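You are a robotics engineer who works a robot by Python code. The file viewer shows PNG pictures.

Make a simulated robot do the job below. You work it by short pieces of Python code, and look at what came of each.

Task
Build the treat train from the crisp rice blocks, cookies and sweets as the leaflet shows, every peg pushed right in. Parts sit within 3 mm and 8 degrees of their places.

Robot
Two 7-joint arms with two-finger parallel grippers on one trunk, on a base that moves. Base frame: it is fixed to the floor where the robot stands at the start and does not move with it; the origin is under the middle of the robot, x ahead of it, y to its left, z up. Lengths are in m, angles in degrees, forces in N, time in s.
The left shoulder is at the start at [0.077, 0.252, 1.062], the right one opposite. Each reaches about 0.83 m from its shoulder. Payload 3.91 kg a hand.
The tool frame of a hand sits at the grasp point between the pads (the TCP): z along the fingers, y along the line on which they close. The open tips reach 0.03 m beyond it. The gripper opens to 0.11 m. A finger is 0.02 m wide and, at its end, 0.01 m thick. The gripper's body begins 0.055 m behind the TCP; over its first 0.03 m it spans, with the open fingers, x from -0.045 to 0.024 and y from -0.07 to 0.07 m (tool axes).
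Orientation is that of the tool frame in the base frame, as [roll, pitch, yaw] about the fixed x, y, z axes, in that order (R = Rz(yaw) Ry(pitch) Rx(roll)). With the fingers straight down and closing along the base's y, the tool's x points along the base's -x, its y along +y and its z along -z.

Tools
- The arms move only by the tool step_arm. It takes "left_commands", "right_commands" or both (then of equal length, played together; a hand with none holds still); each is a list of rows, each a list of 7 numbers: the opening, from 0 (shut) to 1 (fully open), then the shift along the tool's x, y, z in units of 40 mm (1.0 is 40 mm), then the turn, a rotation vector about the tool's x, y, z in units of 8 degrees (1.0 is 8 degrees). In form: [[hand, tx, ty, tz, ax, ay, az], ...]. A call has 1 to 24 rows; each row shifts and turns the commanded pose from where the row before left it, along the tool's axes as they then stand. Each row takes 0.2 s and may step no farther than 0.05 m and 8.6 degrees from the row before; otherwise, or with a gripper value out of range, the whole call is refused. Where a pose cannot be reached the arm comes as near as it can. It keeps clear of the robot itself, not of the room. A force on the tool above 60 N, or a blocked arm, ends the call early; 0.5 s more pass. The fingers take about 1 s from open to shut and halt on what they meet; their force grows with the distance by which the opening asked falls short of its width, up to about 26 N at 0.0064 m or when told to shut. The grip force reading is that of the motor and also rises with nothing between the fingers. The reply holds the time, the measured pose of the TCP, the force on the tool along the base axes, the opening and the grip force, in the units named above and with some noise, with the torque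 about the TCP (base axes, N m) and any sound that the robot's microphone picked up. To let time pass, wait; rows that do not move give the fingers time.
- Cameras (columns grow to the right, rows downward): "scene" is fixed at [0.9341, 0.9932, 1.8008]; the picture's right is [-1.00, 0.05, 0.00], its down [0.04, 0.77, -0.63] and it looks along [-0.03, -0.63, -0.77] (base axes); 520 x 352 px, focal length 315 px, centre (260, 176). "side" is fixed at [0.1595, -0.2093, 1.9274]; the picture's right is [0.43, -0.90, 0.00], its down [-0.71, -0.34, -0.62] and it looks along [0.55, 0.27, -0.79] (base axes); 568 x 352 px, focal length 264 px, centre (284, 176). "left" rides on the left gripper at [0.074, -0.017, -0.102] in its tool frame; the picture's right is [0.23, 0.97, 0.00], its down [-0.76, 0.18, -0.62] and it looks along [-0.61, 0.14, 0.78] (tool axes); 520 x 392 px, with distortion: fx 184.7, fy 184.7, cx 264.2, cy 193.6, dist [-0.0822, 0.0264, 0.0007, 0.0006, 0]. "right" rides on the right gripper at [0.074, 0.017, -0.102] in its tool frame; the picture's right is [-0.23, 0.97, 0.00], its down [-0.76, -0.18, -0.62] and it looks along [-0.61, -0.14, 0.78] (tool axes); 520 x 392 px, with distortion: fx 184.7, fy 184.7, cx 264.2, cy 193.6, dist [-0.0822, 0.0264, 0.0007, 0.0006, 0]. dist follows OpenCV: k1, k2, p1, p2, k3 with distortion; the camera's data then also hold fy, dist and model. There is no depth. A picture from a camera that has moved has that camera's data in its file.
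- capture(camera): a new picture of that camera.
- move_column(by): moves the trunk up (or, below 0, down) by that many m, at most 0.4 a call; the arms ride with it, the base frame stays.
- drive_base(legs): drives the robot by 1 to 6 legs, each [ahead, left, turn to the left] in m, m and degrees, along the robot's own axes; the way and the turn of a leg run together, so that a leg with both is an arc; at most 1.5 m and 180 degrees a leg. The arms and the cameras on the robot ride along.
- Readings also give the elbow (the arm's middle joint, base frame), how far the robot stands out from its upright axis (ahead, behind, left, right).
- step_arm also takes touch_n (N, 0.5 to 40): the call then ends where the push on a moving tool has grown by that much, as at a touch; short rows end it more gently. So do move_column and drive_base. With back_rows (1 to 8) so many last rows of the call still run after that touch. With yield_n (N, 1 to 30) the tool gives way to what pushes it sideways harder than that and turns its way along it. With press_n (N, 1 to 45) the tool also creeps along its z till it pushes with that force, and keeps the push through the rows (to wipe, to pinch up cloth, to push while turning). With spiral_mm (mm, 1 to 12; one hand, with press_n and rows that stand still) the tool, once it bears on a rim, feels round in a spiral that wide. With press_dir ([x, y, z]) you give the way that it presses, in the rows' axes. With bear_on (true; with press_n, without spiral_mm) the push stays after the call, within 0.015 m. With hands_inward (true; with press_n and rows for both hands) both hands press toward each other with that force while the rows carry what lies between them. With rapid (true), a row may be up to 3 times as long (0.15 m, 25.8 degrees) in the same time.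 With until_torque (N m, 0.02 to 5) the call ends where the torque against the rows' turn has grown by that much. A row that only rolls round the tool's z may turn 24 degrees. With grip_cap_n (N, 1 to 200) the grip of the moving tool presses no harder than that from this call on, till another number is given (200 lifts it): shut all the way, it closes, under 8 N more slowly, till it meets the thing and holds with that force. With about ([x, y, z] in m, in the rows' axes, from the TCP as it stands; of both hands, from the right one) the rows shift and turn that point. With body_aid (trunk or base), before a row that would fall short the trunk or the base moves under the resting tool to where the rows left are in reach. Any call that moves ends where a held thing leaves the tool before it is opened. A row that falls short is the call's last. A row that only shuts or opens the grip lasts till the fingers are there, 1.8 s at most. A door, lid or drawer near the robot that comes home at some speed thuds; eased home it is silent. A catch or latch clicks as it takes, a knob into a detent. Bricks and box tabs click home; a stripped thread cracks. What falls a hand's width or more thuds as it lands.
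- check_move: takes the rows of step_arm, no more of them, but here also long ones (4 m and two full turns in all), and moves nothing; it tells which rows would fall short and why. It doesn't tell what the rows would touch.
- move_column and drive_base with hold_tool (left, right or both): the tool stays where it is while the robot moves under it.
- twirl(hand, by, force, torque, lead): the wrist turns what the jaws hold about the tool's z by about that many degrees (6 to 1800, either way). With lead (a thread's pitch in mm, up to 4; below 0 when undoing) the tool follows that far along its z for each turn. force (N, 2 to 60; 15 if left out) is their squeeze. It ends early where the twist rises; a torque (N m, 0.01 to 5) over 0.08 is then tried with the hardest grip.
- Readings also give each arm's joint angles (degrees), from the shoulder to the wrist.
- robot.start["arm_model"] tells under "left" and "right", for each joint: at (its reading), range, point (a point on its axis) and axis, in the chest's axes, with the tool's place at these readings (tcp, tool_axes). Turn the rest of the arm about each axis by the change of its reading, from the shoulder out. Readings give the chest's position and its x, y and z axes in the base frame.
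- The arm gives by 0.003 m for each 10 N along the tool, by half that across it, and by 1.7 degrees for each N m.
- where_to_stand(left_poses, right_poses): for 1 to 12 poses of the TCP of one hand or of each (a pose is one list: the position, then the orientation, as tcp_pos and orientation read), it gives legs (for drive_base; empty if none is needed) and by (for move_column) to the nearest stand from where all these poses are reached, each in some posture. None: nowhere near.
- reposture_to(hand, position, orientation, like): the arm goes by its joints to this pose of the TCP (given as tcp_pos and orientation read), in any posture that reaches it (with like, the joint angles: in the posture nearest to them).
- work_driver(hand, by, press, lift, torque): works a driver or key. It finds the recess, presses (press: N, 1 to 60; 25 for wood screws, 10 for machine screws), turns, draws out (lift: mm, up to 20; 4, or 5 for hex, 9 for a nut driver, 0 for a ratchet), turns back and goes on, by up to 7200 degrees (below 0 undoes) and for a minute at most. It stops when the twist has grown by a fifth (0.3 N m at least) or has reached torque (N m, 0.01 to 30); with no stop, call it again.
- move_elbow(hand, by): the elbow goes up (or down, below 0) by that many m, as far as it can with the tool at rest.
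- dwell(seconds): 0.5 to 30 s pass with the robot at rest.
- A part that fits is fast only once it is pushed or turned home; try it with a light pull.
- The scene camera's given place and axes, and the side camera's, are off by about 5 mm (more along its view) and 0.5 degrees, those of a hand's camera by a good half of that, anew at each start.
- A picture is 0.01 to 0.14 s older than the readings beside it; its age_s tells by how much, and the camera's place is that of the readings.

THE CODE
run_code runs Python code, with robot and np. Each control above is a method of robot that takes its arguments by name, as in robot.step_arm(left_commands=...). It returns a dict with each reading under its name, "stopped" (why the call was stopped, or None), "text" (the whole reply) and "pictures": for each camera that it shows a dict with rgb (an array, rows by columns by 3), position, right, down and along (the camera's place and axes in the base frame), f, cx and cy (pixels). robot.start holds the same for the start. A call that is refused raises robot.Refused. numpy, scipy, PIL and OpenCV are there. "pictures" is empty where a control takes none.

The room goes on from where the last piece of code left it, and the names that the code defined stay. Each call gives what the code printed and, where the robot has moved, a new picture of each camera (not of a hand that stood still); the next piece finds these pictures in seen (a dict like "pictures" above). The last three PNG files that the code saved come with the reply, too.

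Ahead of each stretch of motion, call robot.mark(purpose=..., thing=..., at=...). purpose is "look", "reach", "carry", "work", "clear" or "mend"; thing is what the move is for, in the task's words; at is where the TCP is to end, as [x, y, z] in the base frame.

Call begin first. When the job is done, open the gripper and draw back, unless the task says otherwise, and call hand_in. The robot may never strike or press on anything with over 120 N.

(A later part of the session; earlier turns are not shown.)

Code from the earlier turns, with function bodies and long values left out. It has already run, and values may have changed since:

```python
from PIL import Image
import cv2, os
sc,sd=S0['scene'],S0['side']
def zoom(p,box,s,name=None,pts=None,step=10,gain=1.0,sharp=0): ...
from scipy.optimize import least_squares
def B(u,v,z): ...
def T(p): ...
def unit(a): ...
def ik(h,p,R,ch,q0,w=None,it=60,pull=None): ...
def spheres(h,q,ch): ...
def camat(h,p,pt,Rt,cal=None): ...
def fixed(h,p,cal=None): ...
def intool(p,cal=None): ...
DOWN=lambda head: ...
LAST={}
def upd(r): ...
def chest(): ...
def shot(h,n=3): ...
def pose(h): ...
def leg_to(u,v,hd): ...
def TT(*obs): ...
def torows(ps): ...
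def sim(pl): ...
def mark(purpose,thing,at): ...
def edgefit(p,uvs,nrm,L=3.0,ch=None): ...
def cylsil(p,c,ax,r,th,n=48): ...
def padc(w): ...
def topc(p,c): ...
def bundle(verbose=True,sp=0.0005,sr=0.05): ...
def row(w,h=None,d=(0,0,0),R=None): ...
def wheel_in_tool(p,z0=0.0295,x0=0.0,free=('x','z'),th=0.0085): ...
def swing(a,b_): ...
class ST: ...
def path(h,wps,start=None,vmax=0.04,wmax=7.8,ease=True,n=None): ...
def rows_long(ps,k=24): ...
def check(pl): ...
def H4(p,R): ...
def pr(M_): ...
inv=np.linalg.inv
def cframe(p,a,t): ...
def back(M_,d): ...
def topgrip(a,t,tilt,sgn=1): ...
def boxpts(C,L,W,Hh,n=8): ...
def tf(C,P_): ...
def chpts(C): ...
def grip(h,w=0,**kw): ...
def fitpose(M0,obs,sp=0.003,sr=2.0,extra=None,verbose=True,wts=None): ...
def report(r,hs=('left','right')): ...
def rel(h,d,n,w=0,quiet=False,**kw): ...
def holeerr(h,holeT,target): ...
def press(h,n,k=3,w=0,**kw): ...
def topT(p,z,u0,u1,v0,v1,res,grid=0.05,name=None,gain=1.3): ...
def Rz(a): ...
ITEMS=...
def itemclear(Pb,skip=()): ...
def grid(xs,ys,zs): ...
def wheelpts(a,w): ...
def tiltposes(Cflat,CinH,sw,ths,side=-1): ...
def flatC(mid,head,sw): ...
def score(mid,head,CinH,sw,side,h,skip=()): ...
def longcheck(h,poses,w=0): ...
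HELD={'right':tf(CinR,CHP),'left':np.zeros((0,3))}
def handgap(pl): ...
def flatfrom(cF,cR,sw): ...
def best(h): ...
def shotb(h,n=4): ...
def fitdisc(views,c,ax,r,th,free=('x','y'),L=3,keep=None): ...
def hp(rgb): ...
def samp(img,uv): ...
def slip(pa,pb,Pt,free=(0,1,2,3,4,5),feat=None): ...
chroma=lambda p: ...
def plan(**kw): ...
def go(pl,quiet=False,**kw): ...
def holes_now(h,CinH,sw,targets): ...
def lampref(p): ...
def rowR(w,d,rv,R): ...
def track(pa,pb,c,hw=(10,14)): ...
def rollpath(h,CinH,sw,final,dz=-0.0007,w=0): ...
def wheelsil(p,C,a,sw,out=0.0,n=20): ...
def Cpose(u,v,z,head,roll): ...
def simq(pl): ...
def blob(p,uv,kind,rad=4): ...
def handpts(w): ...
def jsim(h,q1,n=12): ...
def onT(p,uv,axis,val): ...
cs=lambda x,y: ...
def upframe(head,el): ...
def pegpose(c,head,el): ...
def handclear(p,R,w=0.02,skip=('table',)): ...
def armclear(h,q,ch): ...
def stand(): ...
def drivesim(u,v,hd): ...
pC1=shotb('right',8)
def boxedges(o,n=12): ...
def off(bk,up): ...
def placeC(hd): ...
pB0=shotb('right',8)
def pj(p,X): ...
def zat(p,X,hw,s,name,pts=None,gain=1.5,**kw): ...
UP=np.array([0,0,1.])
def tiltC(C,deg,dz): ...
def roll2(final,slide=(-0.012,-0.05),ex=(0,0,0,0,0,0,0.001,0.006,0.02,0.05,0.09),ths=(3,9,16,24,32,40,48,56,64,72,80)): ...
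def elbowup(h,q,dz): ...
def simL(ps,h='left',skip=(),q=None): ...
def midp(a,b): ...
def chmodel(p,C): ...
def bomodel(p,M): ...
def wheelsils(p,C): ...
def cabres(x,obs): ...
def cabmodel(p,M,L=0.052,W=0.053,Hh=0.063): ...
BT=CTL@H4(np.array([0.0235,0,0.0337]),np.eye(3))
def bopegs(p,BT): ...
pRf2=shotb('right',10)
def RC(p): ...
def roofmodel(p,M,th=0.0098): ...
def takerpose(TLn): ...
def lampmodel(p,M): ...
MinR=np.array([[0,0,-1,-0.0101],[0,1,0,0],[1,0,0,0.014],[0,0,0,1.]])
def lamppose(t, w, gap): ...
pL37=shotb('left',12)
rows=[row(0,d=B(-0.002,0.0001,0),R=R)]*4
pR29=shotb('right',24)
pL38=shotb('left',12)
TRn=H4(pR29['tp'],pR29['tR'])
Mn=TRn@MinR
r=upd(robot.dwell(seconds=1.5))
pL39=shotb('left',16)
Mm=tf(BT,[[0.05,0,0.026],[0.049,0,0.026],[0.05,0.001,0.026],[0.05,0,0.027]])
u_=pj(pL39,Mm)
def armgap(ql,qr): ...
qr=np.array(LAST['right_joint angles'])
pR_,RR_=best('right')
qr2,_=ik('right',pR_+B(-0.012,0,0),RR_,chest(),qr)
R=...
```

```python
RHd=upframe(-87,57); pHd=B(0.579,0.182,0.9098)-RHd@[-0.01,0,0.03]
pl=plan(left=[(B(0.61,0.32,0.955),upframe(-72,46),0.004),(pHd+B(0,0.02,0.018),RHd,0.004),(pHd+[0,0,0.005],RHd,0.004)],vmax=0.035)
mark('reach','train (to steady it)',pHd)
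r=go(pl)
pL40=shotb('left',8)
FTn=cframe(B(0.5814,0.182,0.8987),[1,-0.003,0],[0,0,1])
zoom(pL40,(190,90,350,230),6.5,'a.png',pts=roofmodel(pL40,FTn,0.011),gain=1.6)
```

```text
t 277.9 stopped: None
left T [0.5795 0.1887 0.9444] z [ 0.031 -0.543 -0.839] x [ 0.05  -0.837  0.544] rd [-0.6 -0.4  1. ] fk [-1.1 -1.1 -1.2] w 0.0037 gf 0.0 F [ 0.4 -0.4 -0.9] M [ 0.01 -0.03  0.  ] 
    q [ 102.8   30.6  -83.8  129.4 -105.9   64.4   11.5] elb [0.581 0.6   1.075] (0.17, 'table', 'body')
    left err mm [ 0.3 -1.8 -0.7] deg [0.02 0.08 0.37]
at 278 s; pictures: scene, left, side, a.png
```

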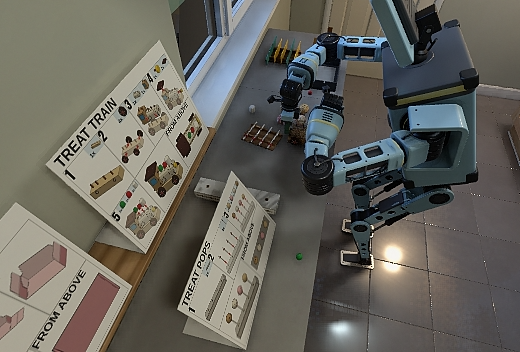

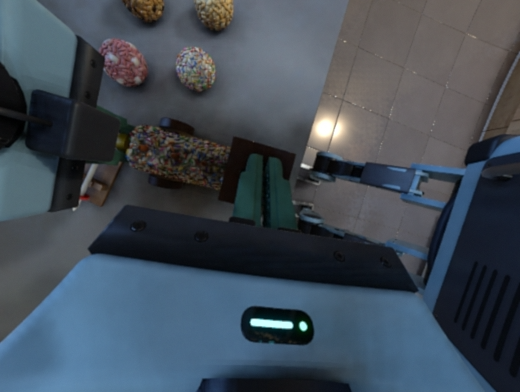

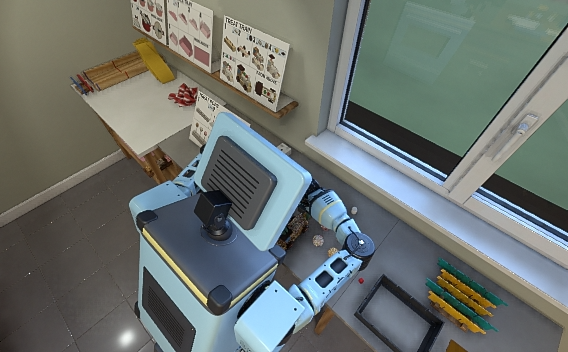

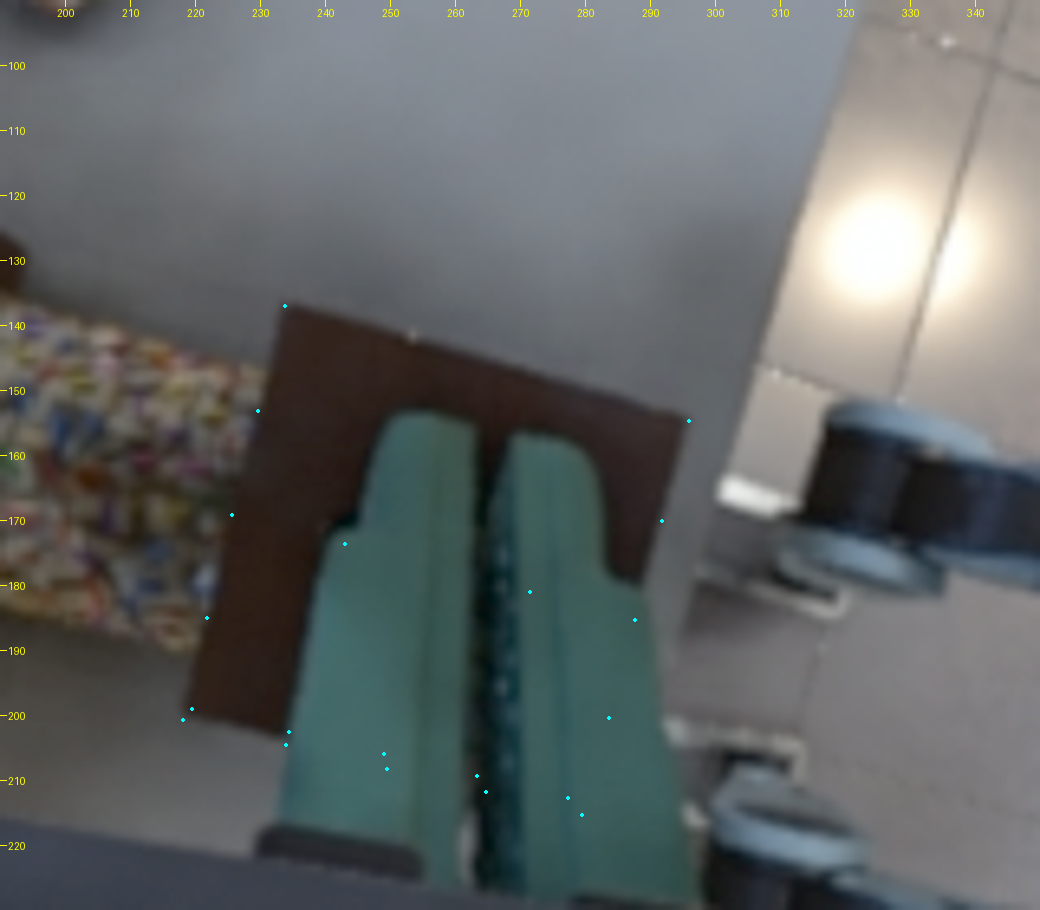

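```python
mark('work','train (held down)',pHd)
p,R=pose('left'); dn=[float(x) for x in R.T@np.array([0,0,-1.])]
r=upd(robot.step_arm(left_commands=[row(0.004,d=[0,0,-0.003],R=R)]+[row(0.004)]*7,press_n=14,press_dir=dn,bear_on=True)); report(r)
pL41=shotb('left',12); pR30=shotb('right',12)
if r['left_ft_force'][2]>9:
    mark('work','lamp',lamppose(0.0256,-0.0004,-0.018))
    p,R=pose('right')
    rows=[row(0,d=B(-0.002,0,0),R=R)]*5+[row(0,d=B(-0.001,0,0),R=R)]*5
    r=upd(robot.step_arm(right_commands=rows,touch_n=3.5)); report(r)
    pR31=shotb('right',16); pL42=shotb('left',12)
    Mn=H4(pR31['tp'],pR31['tR'])@MinR; print(tf(inv(BT),tf(Mn,[[0,0,0]])))
    print('train px',track(pL41,pL42,(175,160)))
    a_=zoom(pR31,(240,155,300,215),10,None,gain=2.2,sharp=0.4); b_=zoom(pL42,(100,115,160,175),10,None,gain=1.8,sharp=0.4)
    im=Image.new('RGB',(1200,600)); im.paste(a_,(0,0)); im.paste(b_,(600,0)); im.save('a.png')
```

```text
t 279.6 stopped: None
left T [0.5797 0.1896 0.9382] z [ 0.035 -0.552 -0.833] x [ 0.045 -0.832  0.554] rd [-0.6 -1.1 -0.5] fk [-1.1 -2.2  0.3] w 0.0037 gf 0.1 F [-1.3  1.5 13.3] M [-0.08  0.02  0.  ] 
    q [ 101.6   30.9  -84.1  129.5 -107.4   63.6   11.2] elb [0.577 0.599 1.066] (0.164, 'table', 'body')
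right T [0.7314 0.1814 0.8721] z [ 0.001  0.    -1.   ] x [ 1.    -0.003  0.001] rd [ 1.5 -0.6 -0.4] fk [ 0.6 -0.4  0.3] w 0.0187 gf 10.4 F [-0.6 -0.4  0.7] M [-0.   -0.02  0.01] 
    q [109.1  14.7 -93.7  87.8 -96.9  84.1  74.5] elb [ 0.623 -0.105  1.096] (0.125, 'table', 'body')
t 281.9 stopped: stopped in row 9 (right hand): the force on the tool changed by as much as was asked; the commanded pose now lies on the row's line, as far along as the tool got
left T [0.5797 0.1895 0.9382] z [ 0.034 -0.552 -0.833] x [ 0.045 -0.832  0.553] rd [-0.6 -1.  -0.5] fk [-1.  -2.2  0.2] w 0.0037 gf 0.1 F [-1.2  0.8 13.2] M [-0.08  0.02  0.02] 
    q [ 101.6   30.9  -84.1  129.5 -107.4   63.6   11.2] elb [0.579 0.6   1.068] (0.164, 'table', 'body')
right T [0.7194 0.1814 0.8735] z [ 0.002  0.    -1.   ] x [ 1.    -0.002  0.002] rd [ 0.6  0.1 -2.5] fk [ 0.9 -1.  -0.4] w 0.0187 gf 9.8 F [ 2.  -0.  -0.4] M [-0.01 -0.   -0.04] 
    q [109.1  15.5 -93.8  90.8 -97.2  84.3  76.7] elb [ 0.618 -0.108  1.094] (0.126, 'table', 'body')
[[ 0.048  -0.0007  0.0252]]
train px [ 0.18 -0.62]
at 282 s; pictures: scene, right, left, side, a.png
```

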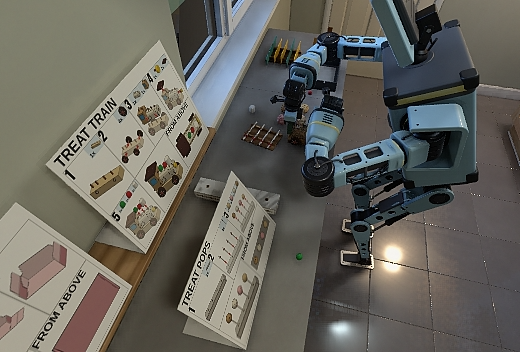

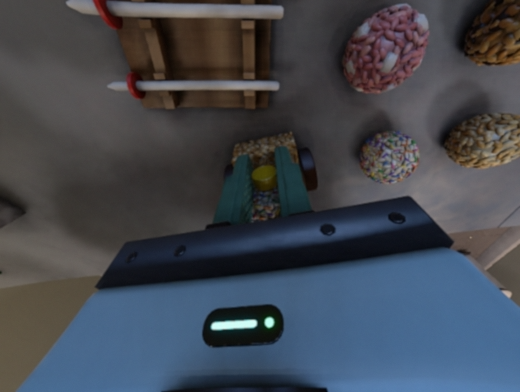

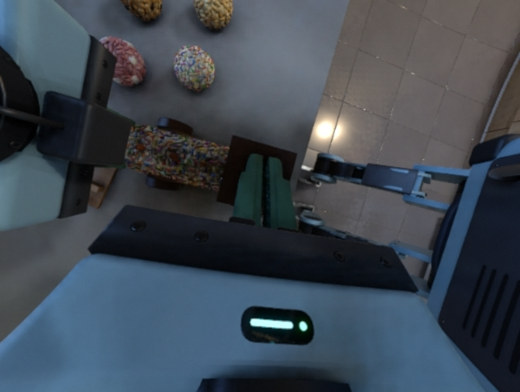

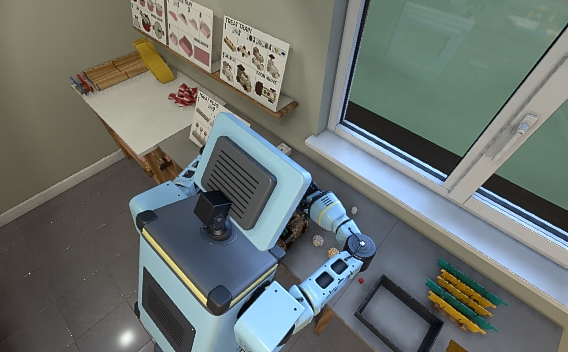

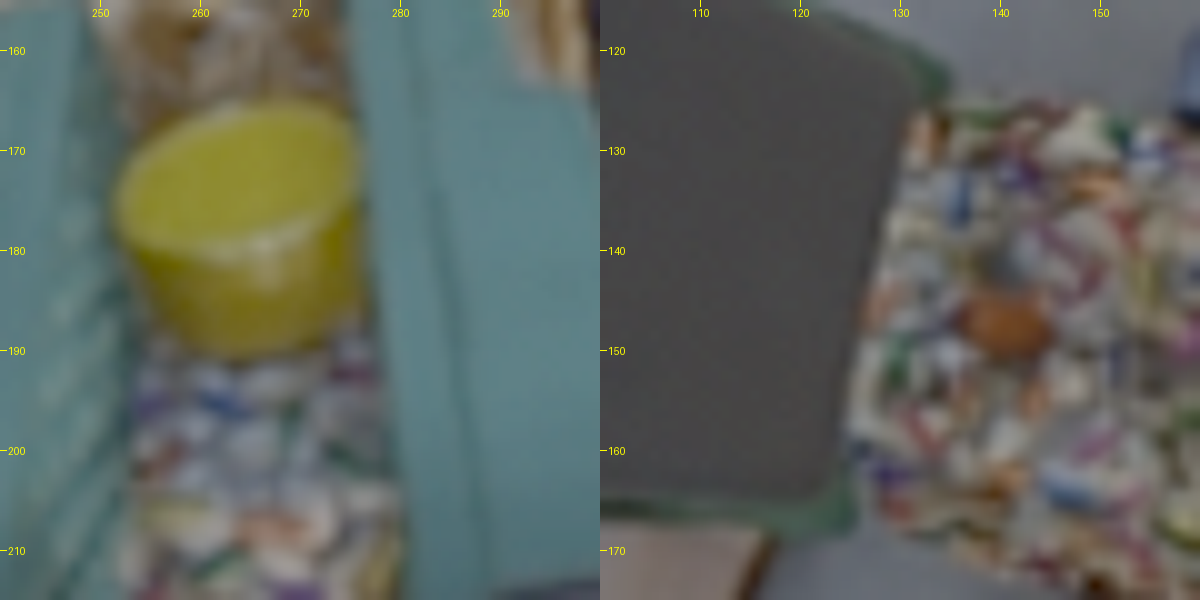

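```python
r=press('right',6,8,press_dir=[-1,0,0]); report(r,['left'])
pR32=shotb('right',16); pL43=shotb('left',12)
Mn=H4(pR32['tp'],pR32['tR'])@MinR; print(tf(inv(BT),tf(Mn,[[0,0,0]])))
print('train px',track(pL42,pL43,(175,160)),'face px',track(pR31,pR32,(266,203),(9,9)),'lamp px',track(pR31,pR32,(264,178),(9,9)))
zoom(pR32,(240,155,300,215),15,'a.png',gain=2.2,sharp=0.4)
```

```text
t 283.7 stopped: None
right T [0.7187 0.1808 0.8728] z [ 0.004  0.    -1.   ] x [ 1.    -0.004  0.004] rd [ 1.   0.4 -1.7] fk [ 1.  -0.5  0.4] w 0.0187 gf 10.2 F [6.6 1.2 1.3] M [-0.05  0.02 -0.03] 
    q [109.1  15.6 -93.8  91.1 -97.3  84.3  76.9] elb [ 0.619 -0.11   1.099] (0.126, 'table', 'body')
t 283.7 stopped: None
left T [0.5797 0.1895 0.9382] z [ 0.033 -0.553 -0.833] x [ 0.045 -0.832  0.554] rd [-0.5 -1.  -0.5] fk [-1.  -2.1  0.1] w 0.0037 gf 0.0 F [-0.5  1.2 13.9] M [-0.07  0.04  0.01] 
    q [ 101.6   30.9  -84.1  129.5 -107.3   63.6   11.2] elb [0.579 0.6   1.068] (0.164, 'table', 'body')
[[ 0.0475 -0.001   0.025 ]]
train px [ 0.02 -0.08] face px [-0.03 -0.08] lamp px [0.07 0.03]
at 284 s; pictures: scene, side, a.png
```

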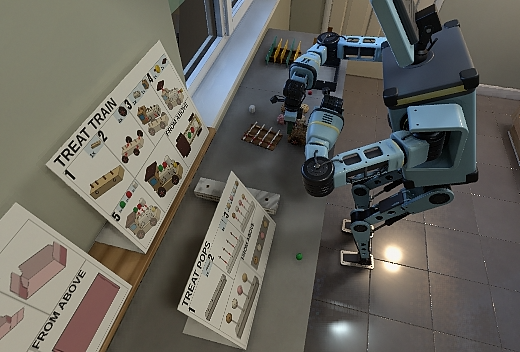

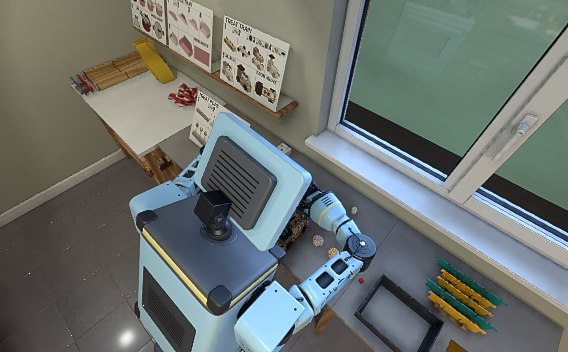

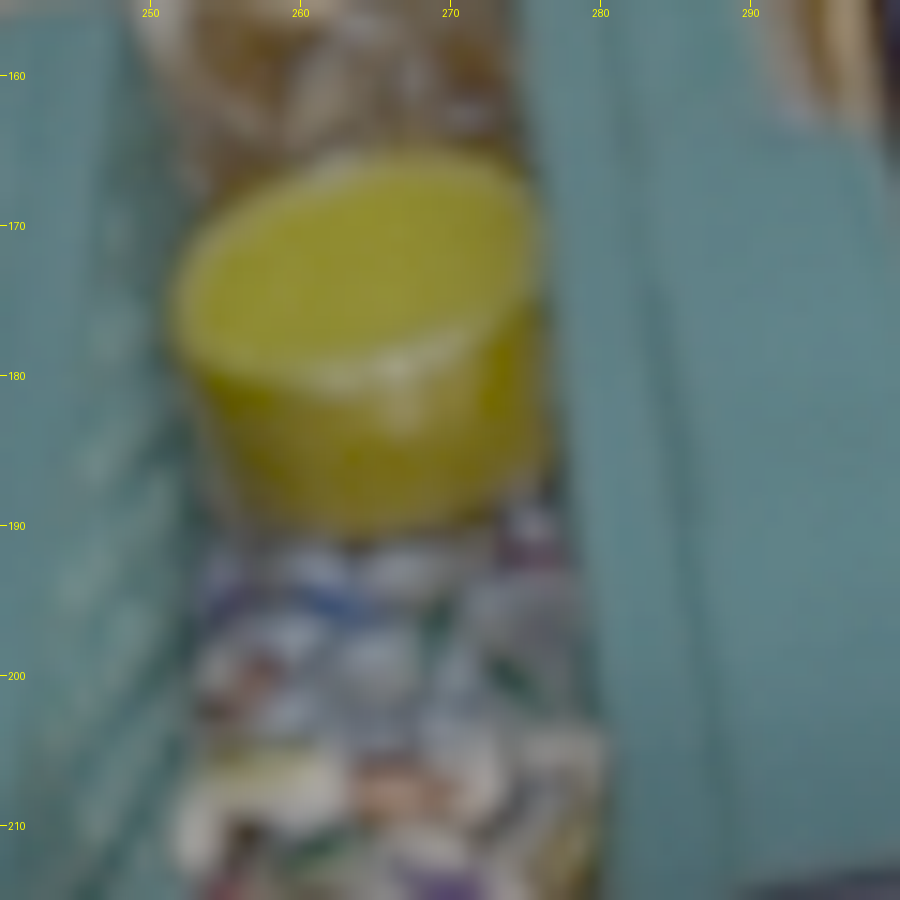

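```python
mark('clear','lamp',B(0.735,0.18,0.93))
p,R=pose('right')
r=upd(robot.step_arm(right_commands=[row(0,d=B(0.0008,0,0),R=R),row(0.034)])); report(r)
pR33=shotb('right',16)
print('face px',track(pR32,pR33,(266,203),(9,9)),'lamp px',track(pR32,pR33,(264,178),(7,7)))
zoom(pR33,(235,150,300,215),14,'a.png',gain=2.0,sharp=0.4)
GP,e=TT((pC1,(105.7,166.8)),(sc,(299.3,256.6)),(pB0,(97.5,164.8))); print(GP,e)
rp=onT(pRf2,(274.7,188.8),2,0.811); print(rp)
zoom(pRf2,(150,150,400,230),5,'b.png',gain=1.6)
```

```text
t 284.4 stopped: None
left T [0.5797 0.1895 0.9382] z [ 0.034 -0.552 -0.833] x [ 0.044 -0.832  0.553] rd [-0.5 -1.  -0.5] fk [-1.  -2.2  0.2] w 0.0037 gf 0.1 F [-0.7  1.1 13.3] M [-0.08  0.04 -0.04] 
    q [ 101.6   30.9  -84.1  129.5 -107.4   63.6   11.2] elb [0.579 0.6   1.068] (0.164, 'table', 'body')
right T [0.7189 0.1808 0.8723] z [ 0.005  0.001 -1.   ] x [ 1.    -0.005  0.005] rd [ 1.1  0.4 -1.6] fk [0.6 0.2 0.2] w 0.0335 gf 0.0 F [ 3.1  0.1 -0.1] M [ 0.    0.02 -0.01] 
    q [109.   15.5 -93.8  91.  -97.4  84.2  76.9] elb [ 0.619 -0.11   1.099] (0.125, 'table', 'body')
face px [-0.18 -0.  ] lamp px [-0.61 -1.31]
[0.5957 0.7381 0.814 ] [0.0014, 0.0019, 0.0006]
[ 0.6716 -0.1652  0.811 ]
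at 284 s; pictures: scene, right, side, a.png, b.png
```

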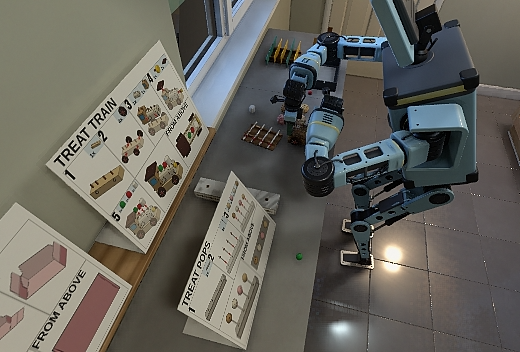

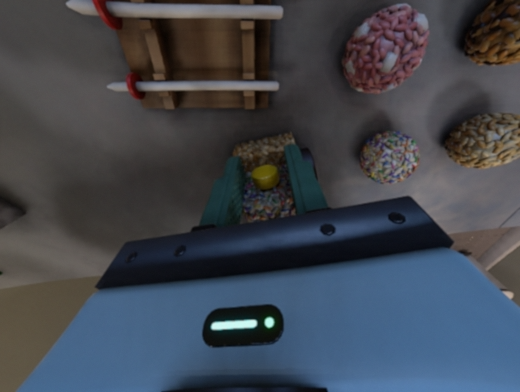

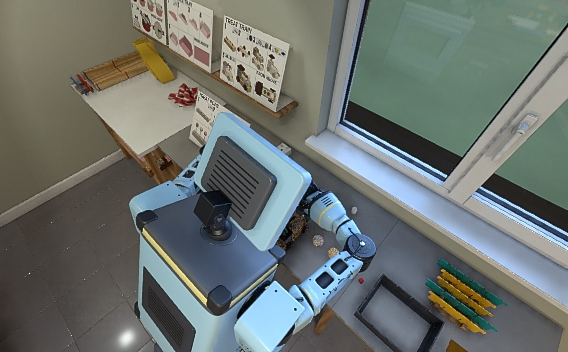

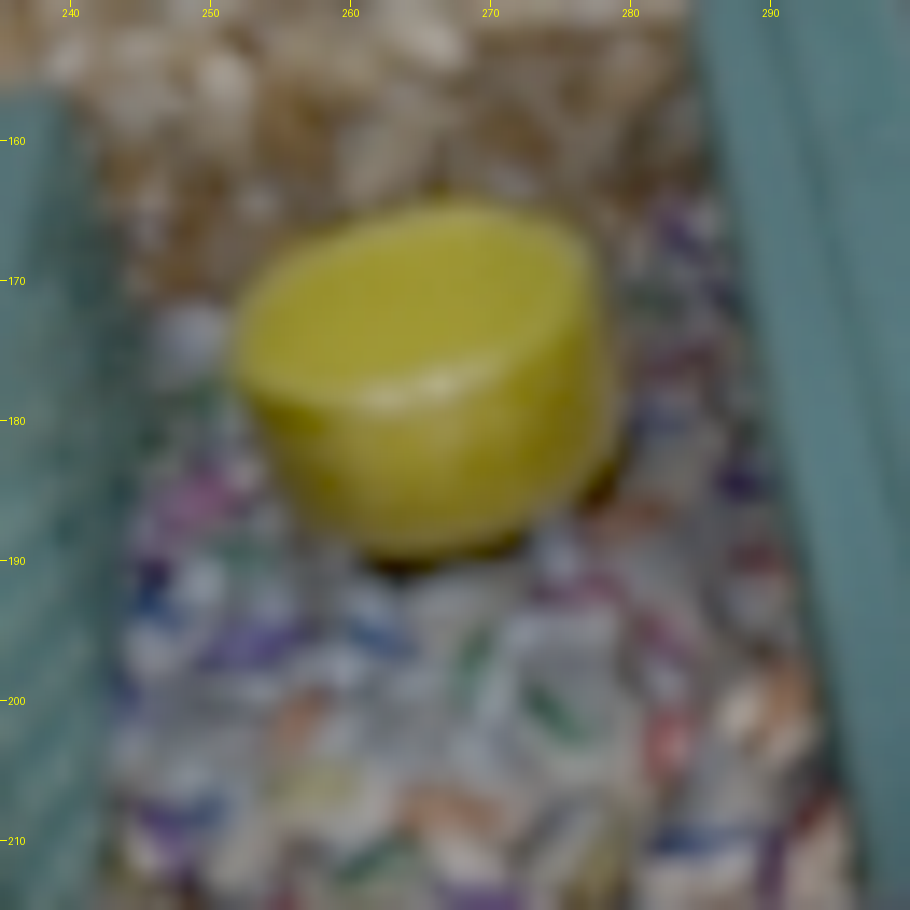

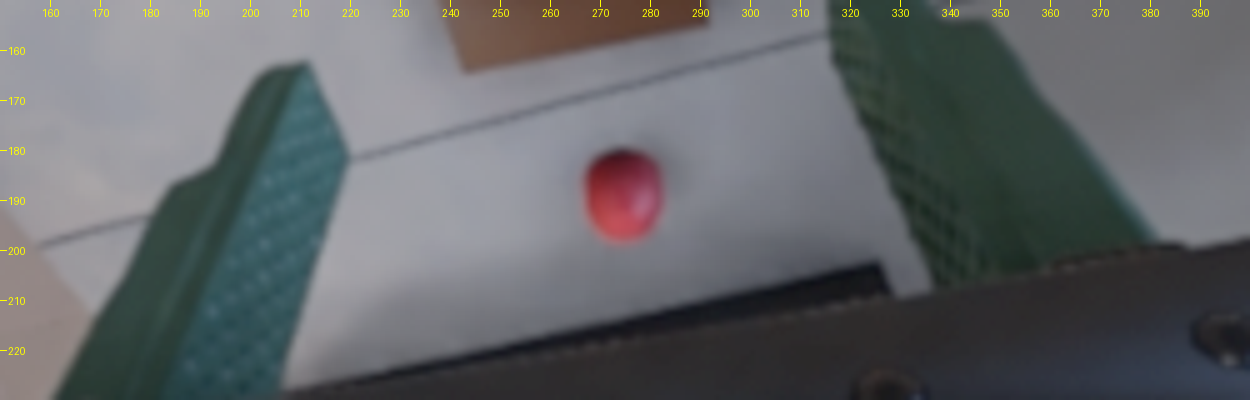

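```python
mark('work','lamp',B(0.729,0.181,0.872))
p,R=pose('right')
rows=[row(0.034,d=B(0.007,0,0),R=R),row(0.034,d=B(0.0075,0,0),R=R),row(0.008)]
r=upd(robot.step_arm(right_commands=rows)); report(r,['right'])
pL44=shotb('left',16); pR34=shotb('right',12)
rows=[row(0.008,d=B(-0.001,0,0),R=R)]*7
r=upd(robot.step_arm(right_commands=rows,touch_n=5)); report(r,['right'])
pR35=shotb('right',12); pL45=shotb('left',16)
print(tf(inv(BT),tf(H4(pR35['tp'],pR35['tR']),[[-0.01,0,0.014]])),tf(inv(BT),tf(H4(pR33['tp'],pR33['tR']),[[-0.01,0,0.014]])))
a_=zoom(pL44,(100,115,160,175),10,None,gain=1.8,sharp=0.4); b_=zoom(pL45,(100,115,160,175),10,None,gain=1.8,sharp=0.4)
im=Image.new('RGB',(1200,600)); im.paste(a_,(0,0)); im.paste(b_,(600,0)); im.save('a.png')
```

```text
t 286.9 stopped: None
right T [0.7311 0.1811 0.8735] z [ 0.007  0.001 -1.   ] x [ 1.    -0.005  0.007] rd [ 0.7  0.5 -0.3] fk [ 1.2 -0.6 -0.4] w 0.0103 gf 0.1 F [-0.1 -0.4 -0.3] M [-0.02  0.    0.03] 
    q [109.1  14.8 -93.6  88.  -97.2  84.2  74.7] elb [ 0.619 -0.103  1.094] (0.126, 'table', 'body')
t 288.8 stopped: stopped in row 7 (right hand): the force on the tool changed by as much as was asked; the commanded pose now lies on the row's line, as far along as the tool got
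right T [0.7294 0.1818 0.8733] z [ 0.005  0.001 -1.   ] x [ 1.    -0.003  0.005] rd [ 0.5 -0.2  0.8] fk [-0.  -1.2 -0.2] w 0.0086 gf 0.2 F [0.2 0.2 0.6] M [-0.01 -0.01  0.02] 
    q [109.   14.9 -93.5  88.5 -97.1  84.4  75.1] elb [ 0.619 -0.107  1.095] (0.126, 'table', 'body')
[[ 0.0578 -0.0005  0.0262]] [[ 0.0477 -0.0007  0.0245]]
at 289 s; pictures: scene, right, side, a.png
```

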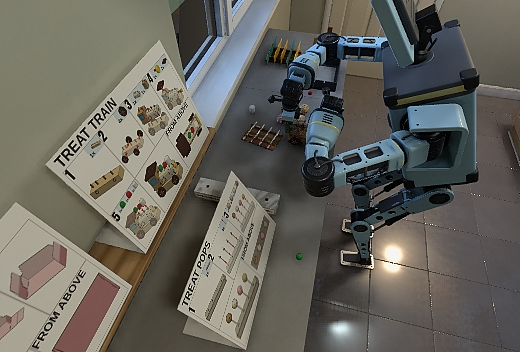

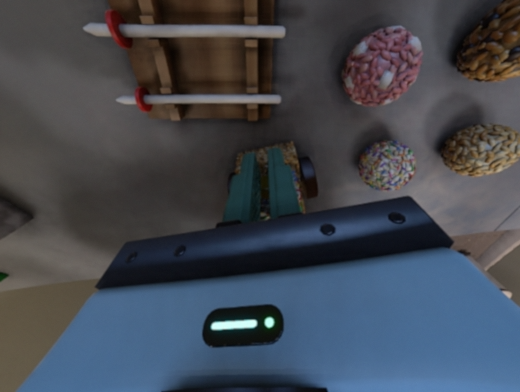

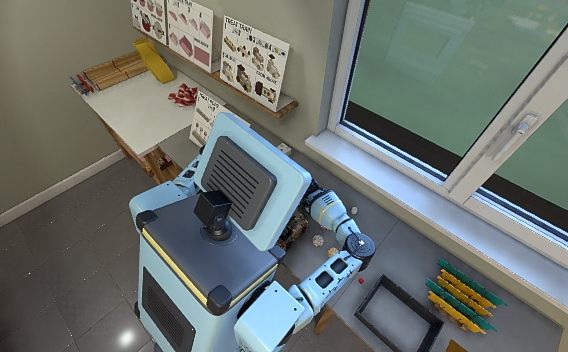

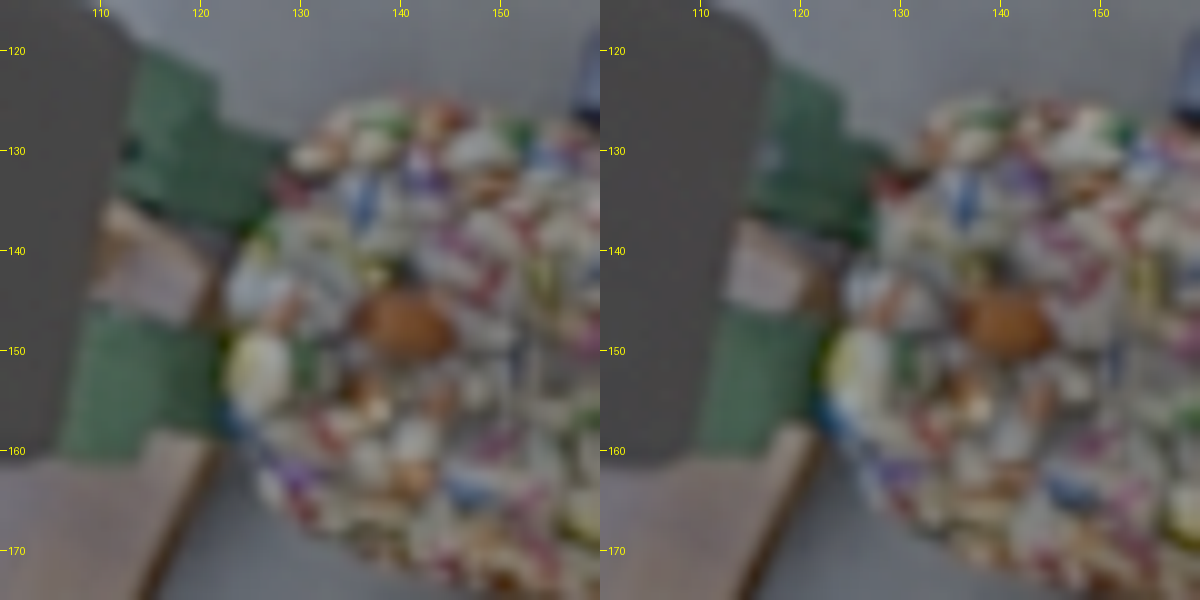

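```python
HELD['right']=np.zeros((0,3))
ITEMS['train']=(np.array([0.6365,0.1818,0.823]),np.array([0.086,0.04,0.023]),np.eye(3))
ITEMS['boil']=(np.array([0.6603,0.1818,0.863]),np.array([0.051,0.024,0.030]),np.eye(3))
ITEMS['lampT']=(np.array([0.7145,0.1815,0.859]),np.array([0.005,0.01,0.01]),np.eye(3))
GC_=B(0.5957,0.7378,0.8); RD_=B(0.6716,-0.166,0.8)
pl0,Rl0=best('left'); pr0,Rr0=best('right')
pl=plan(left=[(pl0+B(0,0.012,0.022),Rl0,0.004),(B(0.585,0.45,0.955),upframe(-45,75),0.036),(GC_+B(0,-0.02,0.095),DOWN(170),0.036),(GC_+[0,0,0.062],DOWN(175),0.036)],
        right=[(pr0+B(0.008,0,0.004),Rr0,0.008),(B(0.745,0.15,0.925),DOWN(188),0.036),(B(0.69,-0.09,0.915),DOWN(235),0.036),(RD_+[0,0,0.062],DOWN(250),0.036)],vmax=0.04)
print(len(pl['left'])); simq(pl); handgap(pl)
for i in range(0,len(pl['left']),2): print([ (T(pl[h][i][0]).round(3),itemclear(tf(H4(*pl[h][i][:2]),handpts(pl[h][i][2])))) for h in pl])
rr=robot.check_move(left_commands=torows(pl['left'])[:24],right_commands=torows(pl['right'])[:24]); print(rr['text'])
```

```text
18
   [ 103.   32.  -83.  130. -105.   64.   11.] 0.0 [0.58 0.61 1.08] (0.176, 'leaflet', 'elbow')
   [ 105.   39.  -82.  135. -102.   69.   18.] 0.0 [0.56 0.64 1.09] (0.19, 'table', 'body')
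   [107.  51. -81. 140. -99.  74.  23.] 0.0 [0.51 0.7  1.11] (0.194, 'table', 'body')
   [107.  66. -81. 142. -97.  77.  24.] 0.0 [0.45 0.75 1.12] (0.184, 'bar', 'body')
   [107.  79. -81. 140. -95.  79.  21.] 0.0 [0.38 0.77 1.13] (0.18, 'bar', 'body')
   [106.  88. -82. 132. -91.  80.  13.] 0.0 [0.33 0.78 1.14] (0.152, 'leaflet', 'body')
   [104.  92. -83. 122. -91.  81.   9.] 0.0 [0.3  0.79 1.14] (0.118, 'leaflet', 'cam')
   [102.  93. -86. 112. -93.  80.   8.] 0.0 [0.3  0.79 1.14] (0.08, 'strut', 'cam')
   [ 99.  92. -89. 107. -94.  75.  10.] 0.0 [0.3  0.79 1.14] (0.073, 'strut', 'cam')
   [109.  14. -93.  87. -97.  85.  74.] 0.0 [ 0.62 -0.1   1.1 ] (0.129, 'table', 'body')
   [113.  18. -91.  89. -93.  88.  65.] 0.0 [ 0.62 -0.12  1.12] (0.142, 'sill', 'cam')
   [114.  24. -91.  94. -93.  88.  54.] 0.0 [ 0.61 -0.16  1.13] (0.145, 'sill', 'cam')
   [114.  33. -91. 101. -93.  88.  42.] 0.0 [ 0.59 -0.21  1.13] (0.157, 'sill', 'cam')
   [114.  43. -92. 107. -93.  87.  28.] 0.0 [ 0.56 -0.26  1.13] (0.175, 'table', 'body')
   [113.  53. -92. 112. -93.  87.  13.] 0.0 [ 0.52 -0.3   1.13] (0.171, 'table', 'body')
   [113.  61. -93. 114. -94.  86.  -3.] 0.0 [ 0.48 -0.33  1.13] (0.166, 'table', 'body')
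   [110.  67. -95. 114. -96.  82. -18.] 0.0 [ 0.45 -0.35  1.12] (0.137, 'table', 'body')
   [108.  70. -96. 113. -98.  78. -26.] 0.0 [ 0.44 -0.35  1.12] (0.115, 'table', 'body')
hand gap 0.034 items (-0.0022, 'train')
[(array([0.579, 0.188, 0.939]), (-0.002, 'cabT')), (array([0.73 , 0.181, 0.874]), (-0.0022, 'train'))]
[(array([0.579, 0.212, 0.961]), (0.0195, 'cabT')), (array([0.741, 0.177, 0.892]), (0.012, 'lampT'))]
[(array([0.58, 0.28, 0.96]), (0.0481, 'cabT')), (array([0.745, 0.14 , 0.925]), (0.0181, 'boil'))]
[(array([0.583, 0.366, 0.958]), (0.1249, 'cabT')), (array([0.737, 0.093, 0.924]), (0.0413, 'boil'))]
[(array([0.585, 0.45 , 0.955]), (0.1385, 'bar')), (array([0.724, 0.037, 0.923]), (0.0467, 'ball'))]
[(array([0.588, 0.531, 0.948]), (0.1148, 'bar')), (array([ 0.708, -0.021,  0.92 ]), (0.0424, 'ball'))]
[(array([0.592, 0.614, 0.934]), (0.1093, 'bar')), (array([ 0.694, -0.076,  0.916]), (0.0462, 'ball'))]
[(array([0.595, 0.687, 0.911]), (0.0556, 'green')), (array([ 0.682, -0.122,  0.901]), (0.0515, 'red'))]
[(array([0.596, 0.732, 0.874]), (0.0201, 'green')), (array([ 0.673, -0.159,  0.868]), (0.0153, 'red'))]
every row is in reach
at 289 s; pictures: scene, side
```

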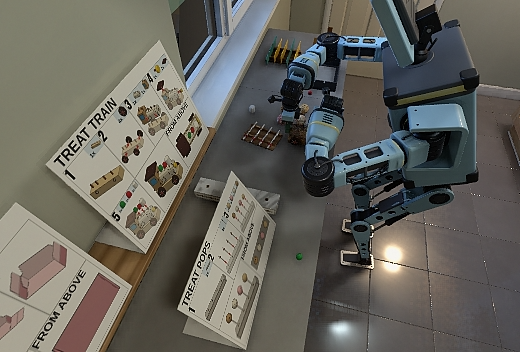

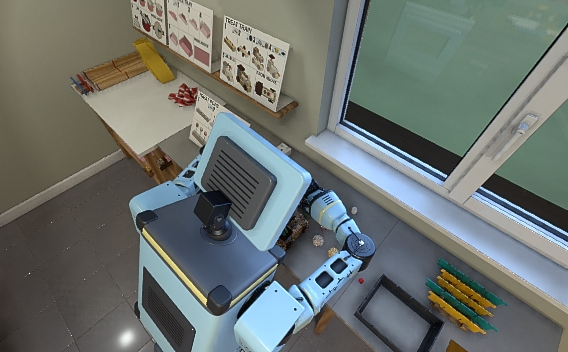

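```python
pl=plan(left=[(pl0+B(0,0,0.018),Rl0,0.004),(pl0+B(0.003,0.05,0.028),Rl0,0.036),(B(0.61,0.45,0.955),upframe(-45,75),0.036),(GC_+B(0,-0.02,0.10),DOWN(170),0.036),(GC_+[0,0,0.068],DOWN(175),0.036)],
        right=[(pr0+B(0.008,0,0.002),Rr0,0.008),(B(0.748,0.16,0.925),DOWN(186),0.036),(B(0.69,-0.09,0.915),DOWN(235),0.036),(RD_+[0,0,0.064],DOWN(250),0.036)],vmax=0.04)
print(len(pl['left']),[T(p-pl0).round(4) for p,R,w in pl['left'][1:4]],[T(p-pr0).round(4) for p,R,w in pl['right'][1:4]])
rr=robot.check_move(left_commands=torows(pl['left'])[:24],right_commands=torows(pl['right'])[:24]); print(rr['text'])
mark('reach','green and red gumdrops',GC_+[0,0,0.031])
r=go(pl)
pG1=shotb('left',12); pD1=shotb('right',12)
a_=zat(pG1,GC_+[0,0,0.01],25,12,None,gain=1.6); b_=zat(pD1,RD_+[0,0,0.01],25,12,None,gain=1.6)
im=Image.new('RGB',(1200,600)); im.paste(a_,(0,0)); im.paste(b_,(600,0)); im.save('a.png')
```

```text
18 [array([-0.    , -0.    ,  0.0148]), array([0.0011, 0.0198, 0.0255]), array([0.0044, 0.0647, 0.0279])] [array([ 0.0064, -0.    ,  0.0012]), array([ 0.0134, -0.0034,  0.0164]), array([ 0.0181, -0.0165,  0.0477])]
every row is in reach
t 292.5 stopped: None
left T [0.5959 0.7384 0.8685] z [-0.008  0.013 -1.   ] x [ 0.996 -0.087 -0.009] rd [-0.2 -2.1 -1.6] fk [ 0.3 -1.5 -1.3] w 0.0357 gf 0.1 F [0.6 0.8 0.6] M [ 0.02  0.01 -0.07] 
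    q [ 94.3  92.3 -83.  107.8 -94.5  76.   10.8] elb [0.298 0.784 1.139] (0.072, 'strut', 'cam')
right T [ 0.6713 -0.1671  0.8643] z [ 0.001  0.003 -1.   ] x [0.338 0.941 0.003] rd [-0.4 -0.1 -1.5] fk [ 1.  -1.2 -2.6] w 0.0355 gf 0.0 F [-0.7 -0.2  0.4] M [ 0.   -0.01  0.01] 
    q [107.   70.4 -94.4 112.8 -98.1  79.1 -26.3] elb [ 0.431 -0.355  1.116] (0.115, 'table', 'body')
    left err mm [ 0.2 -0.6 -0.1] deg [0.76 0.46 0.02]
    right err mm [-0.1 -1.5 -0.7] deg [ 0.15 -0.04  0.25]
at 293 s; pictures: scene, right, left, side, a.png
```

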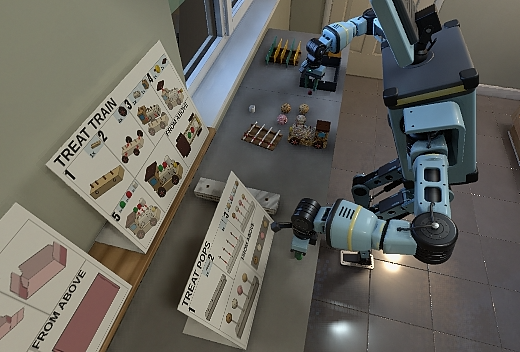

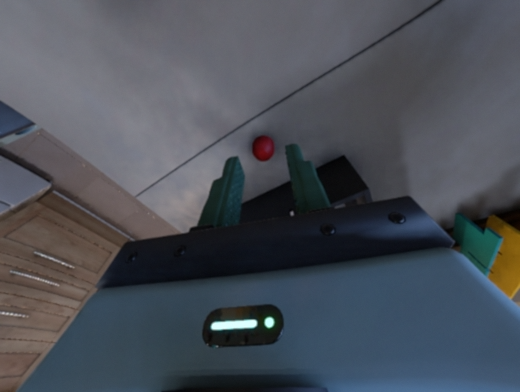

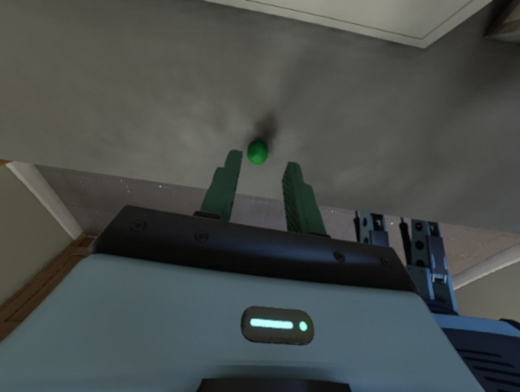

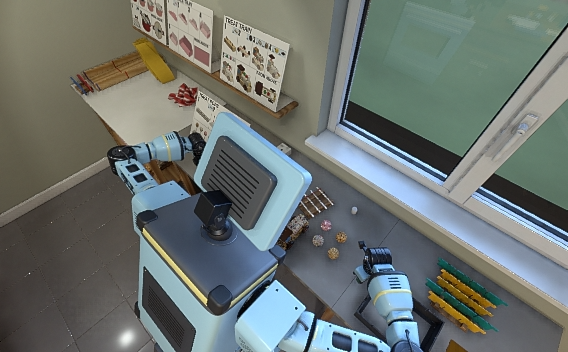

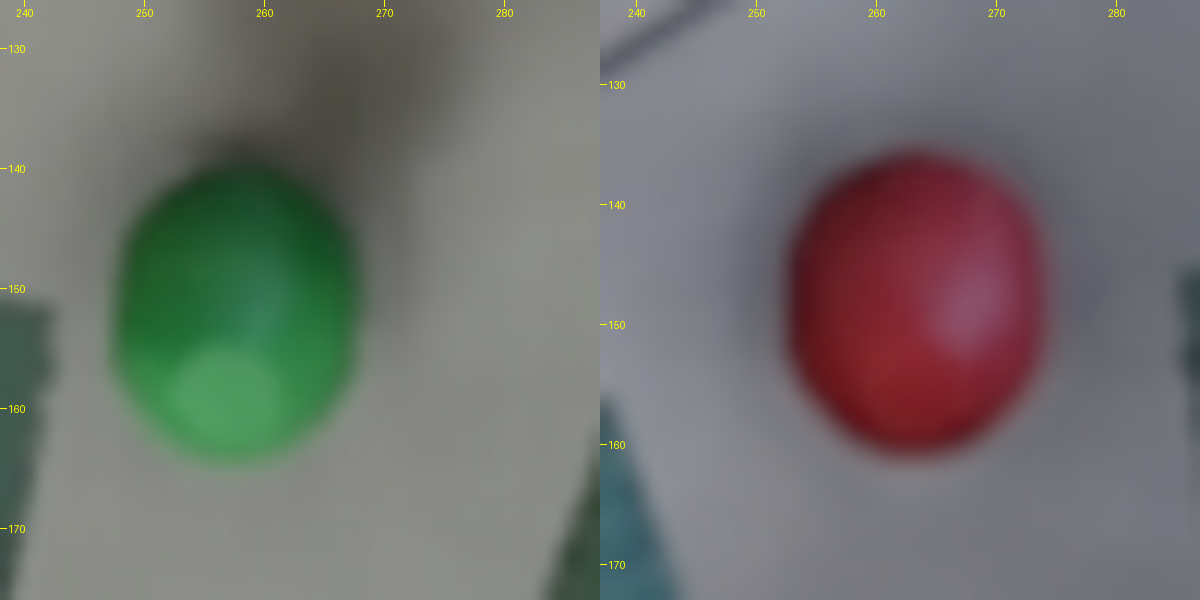

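```python
def gumsil(p,c,ax,prof,n=36):
    ax=unit(ax); e1=unit(np.cross(ax,[0.3,0.5,0.81])); e2=np.cross(ax,e1); a=np.linspace(0,2*np.pi,72,endpoint=False)
    P=np.vstack([c+ax*z+r*(np.outer(np.cos(a),e1)+np.outer(np.sin(a),e2)) for z,r in prof]); uv=pj(p,P)
    an=np.linspace(0,2*np.pi,n,endpoint=False); N=np.stack([np.cos(an),np.sin(an)],1); return uv[(N@uv.T).argmax(1)],N
def colmask(p,c,kind,hw=22):
    uv=pj(p,c)[0].astype(int); a=p['rgb'][uv[1]-hw:uv[1]+hw,uv[0]-hw:uv[0]+hw].astype(np.float32); a=cv2.resize(a,None,fx=6,fy=6,interpolation=cv2.INTER_CUBIC)
    s=(a[...,1]-a[...,0]) if kind=='g' else (a[...,0]-a[...,1]); s=s/(a.sum(2)+30)
    m=(s>0.5*np.percentile(s[s>0.5*s.max()],10)).astype(np.uint8); n,lab=cv2.connectedComponents(m); k=lab[hw*6,hw*6]; Y,X=np.nonzero(lab==k)
    return np.stack([(X+0.5)/6+uv[0]-hw,(Y+0.5)/6+uv[1]-hw],1)
def gumprof(r0,r1,H): return [(0,r0),(0.5*H,r1),(0.8*H,0.78*r1),(H,0.004)]
def fitgum(obs,c0,shape=None):
    an=np.linspace(0,2*np.pi,36,endpoint=False); N=np.stack([np.cos(an),np.sin(an)],1); sup=[(N@m.T).max(1) for p,m in obs]
    def f(x):
        pr_=gumprof(*(x[2:] if shape is None else shape)); return np.concatenate([(gumsil(p,np.r_[x[:2],c0[2]],UP,pr_)[0]*N).sum(1)-s for (p,m),s in zip(obs,sup)])
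    s=least_squares(f,list(c0[:2])+([0.0098,0.009,0.022] if shape is None else []),x_scale=1e-3); return np.r_[s.x[:2],c0[2]],s.x[2:],np.abs(s.fun).mean()
mG=colmask(pG1,GC_+[0,0,0.01],'g'); mD=colmask(pD1,RD_+[0,0,0.01],'r')
cg,sg_,e=fitgum([(pG1,mG)],GC_); print(T(cg),sg_,e)
cd,sd_,e=fitgum([(pD1,mD)],RD_); print(T(cd),sd_,e)
c2_,s2_,e=fitgum([(pD1,mD),(pRf2,colmask(pRf2,RD_+[0,0,0.01],'r',14))],RD_); print(T(c2_),s2_,e)
print(onT(pG1,(257,159.3),2,0.8+sg_[2]),onT(pD1,(263.2,156),2,0.8+sd_[2]))
a_=zat(pG1,GC_+[0,0,0.01],25,12,None,gain=1.6,pts=gumsil(pG1,cg,UP,gumprof(*sg_))[0]); b_=zat(pD1,RD_+[0,0,0.01],25,12,None,gain=1.6,pts=gumsil(pD1,cd,UP,gumprof(*sd_))[0])
im=Image.new('RGB',(1200,600)); im.paste(a_,(0,0)); im.paste(b_,(600,0)); im.save('a.png')
```

```text
[0.5917 0.7432 0.8   ] [0.0099 0.0099 0.0211] 0.09448177372391539
[ 0.6706 -0.1685  0.8   ] [0.0103 0.01   0.0193] 0.10428132164392458
[ 0.6709 -0.1683  0.8   ] [0.0099 0.0099 0.0212] 0.31111978351868114
[0.5922 0.7433 0.8211] [ 0.6701 -0.1689  0.8193]
at 293 s; pictures: a.png
```

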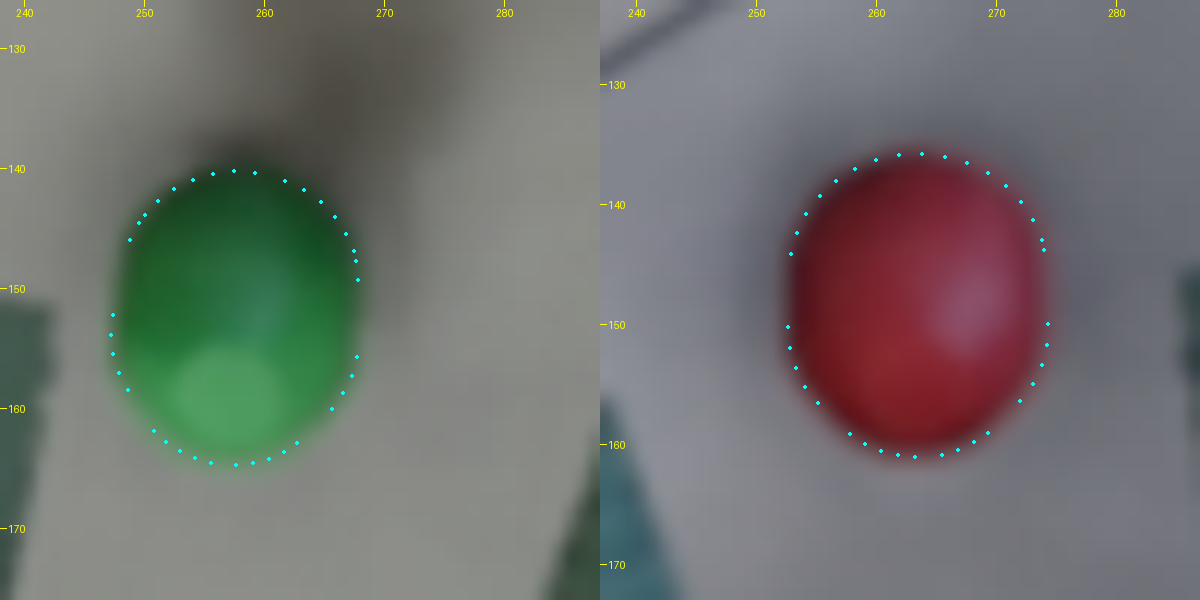

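```python
GC_=B(0.5919,0.7432,0.8); RD_=B(0.6705,-0.1685,0.8)
Ll=path('left',[(GC_+[0,0,0.05],DOWN(176),0.036),(GC_+[0,0,0.0318],DOWN(176),0.036)],start=(pG1['tp'],pG1['tR']),vmax=0.014)
Rr_=path('right',[(RD_+[0,0,0.05],DOWN(250),0.036),(RD_+[0,0,0.0318],DOWN(250),0.036)],start=(pD1['tp'],pD1['tR']),n=len(Ll)-1)
r=go({'left':Ll,'right':Rr_})
pG2=shotb('left',12); pD2=shotb('right',12)
GSH=(0.01,0.0099,0.0208)
for p_,c0,k in[(pG2,GC_,'g'),(pD2,RD_,'r')]:
    c_,_,e=fitgum([(p_,colmask(p_,c0+[0,0,0.01],k))],c0,GSH); print(T(c_),e,tf(inv(H4(p_['tp'],p_['tR'])),[c_]))
a_=zat(pG2,GC_+[0,0,0.01],30,10,None,gain=1.6); b_=zat(pD2,RD_+[0,0,0.01],30,10,None,gain=1.6)
im=Image.new('RGB',(1200,600)); im.paste(a_,(0,0)); im.paste(b_,(600,0)); im.save('a.png')
```

```text
t 293.8 stopped: None
left T [0.5904 0.7446 0.8306] z [ 0.006 -0.002 -1.   ] x [ 0.997 -0.074  0.006] rd [0.8 0.1 0. ] fk [ 2.2 -1.7 -0.4] w 0.0357 gf 0.0 F [ 0.2 -0.2 -0.1] M [ 0.02  0.02 -0.03] 
    q [ 90.6  91.5 -85.7 105.3 -95.2  68.8  10. ] elb [0.306 0.786 1.133] (0.066, 'leaflet', 'cam')
right T [ 0.6708 -0.168   0.8313] z [-0.003  0.002 -1.   ] x [0.338 0.941 0.001] rd [-0.1  0.5 -1.3] fk [ 0.9 -0.2 -1. ] w 0.0355 gf 0.0 F [0.7 1.2 0. ] M [ 0.02 -0.   -0.03] 
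    q [ 103.4   69.3  -95.5  111.1 -100.9   75.3  -26.1] elb [ 0.436 -0.352  1.108] (0.083, 'table', 'body')
    left err mm [-0.5  0.8 -0.9] deg [-0.14 -0.34 -0.23]
    right err mm [ 0.6  0.6 -0.9] deg [0.12 0.15 0.24]
[0.5915 0.7433 0.8   ] 0.3129131069480049 [[-0.      0.0006  0.0309]]
[ 0.6711 -0.1683  0.8   ] 0.29478723060373085 [[-0.0003  0.0003  0.0309]]
at 294 s; pictures: scene, right, left, side, a.png
```

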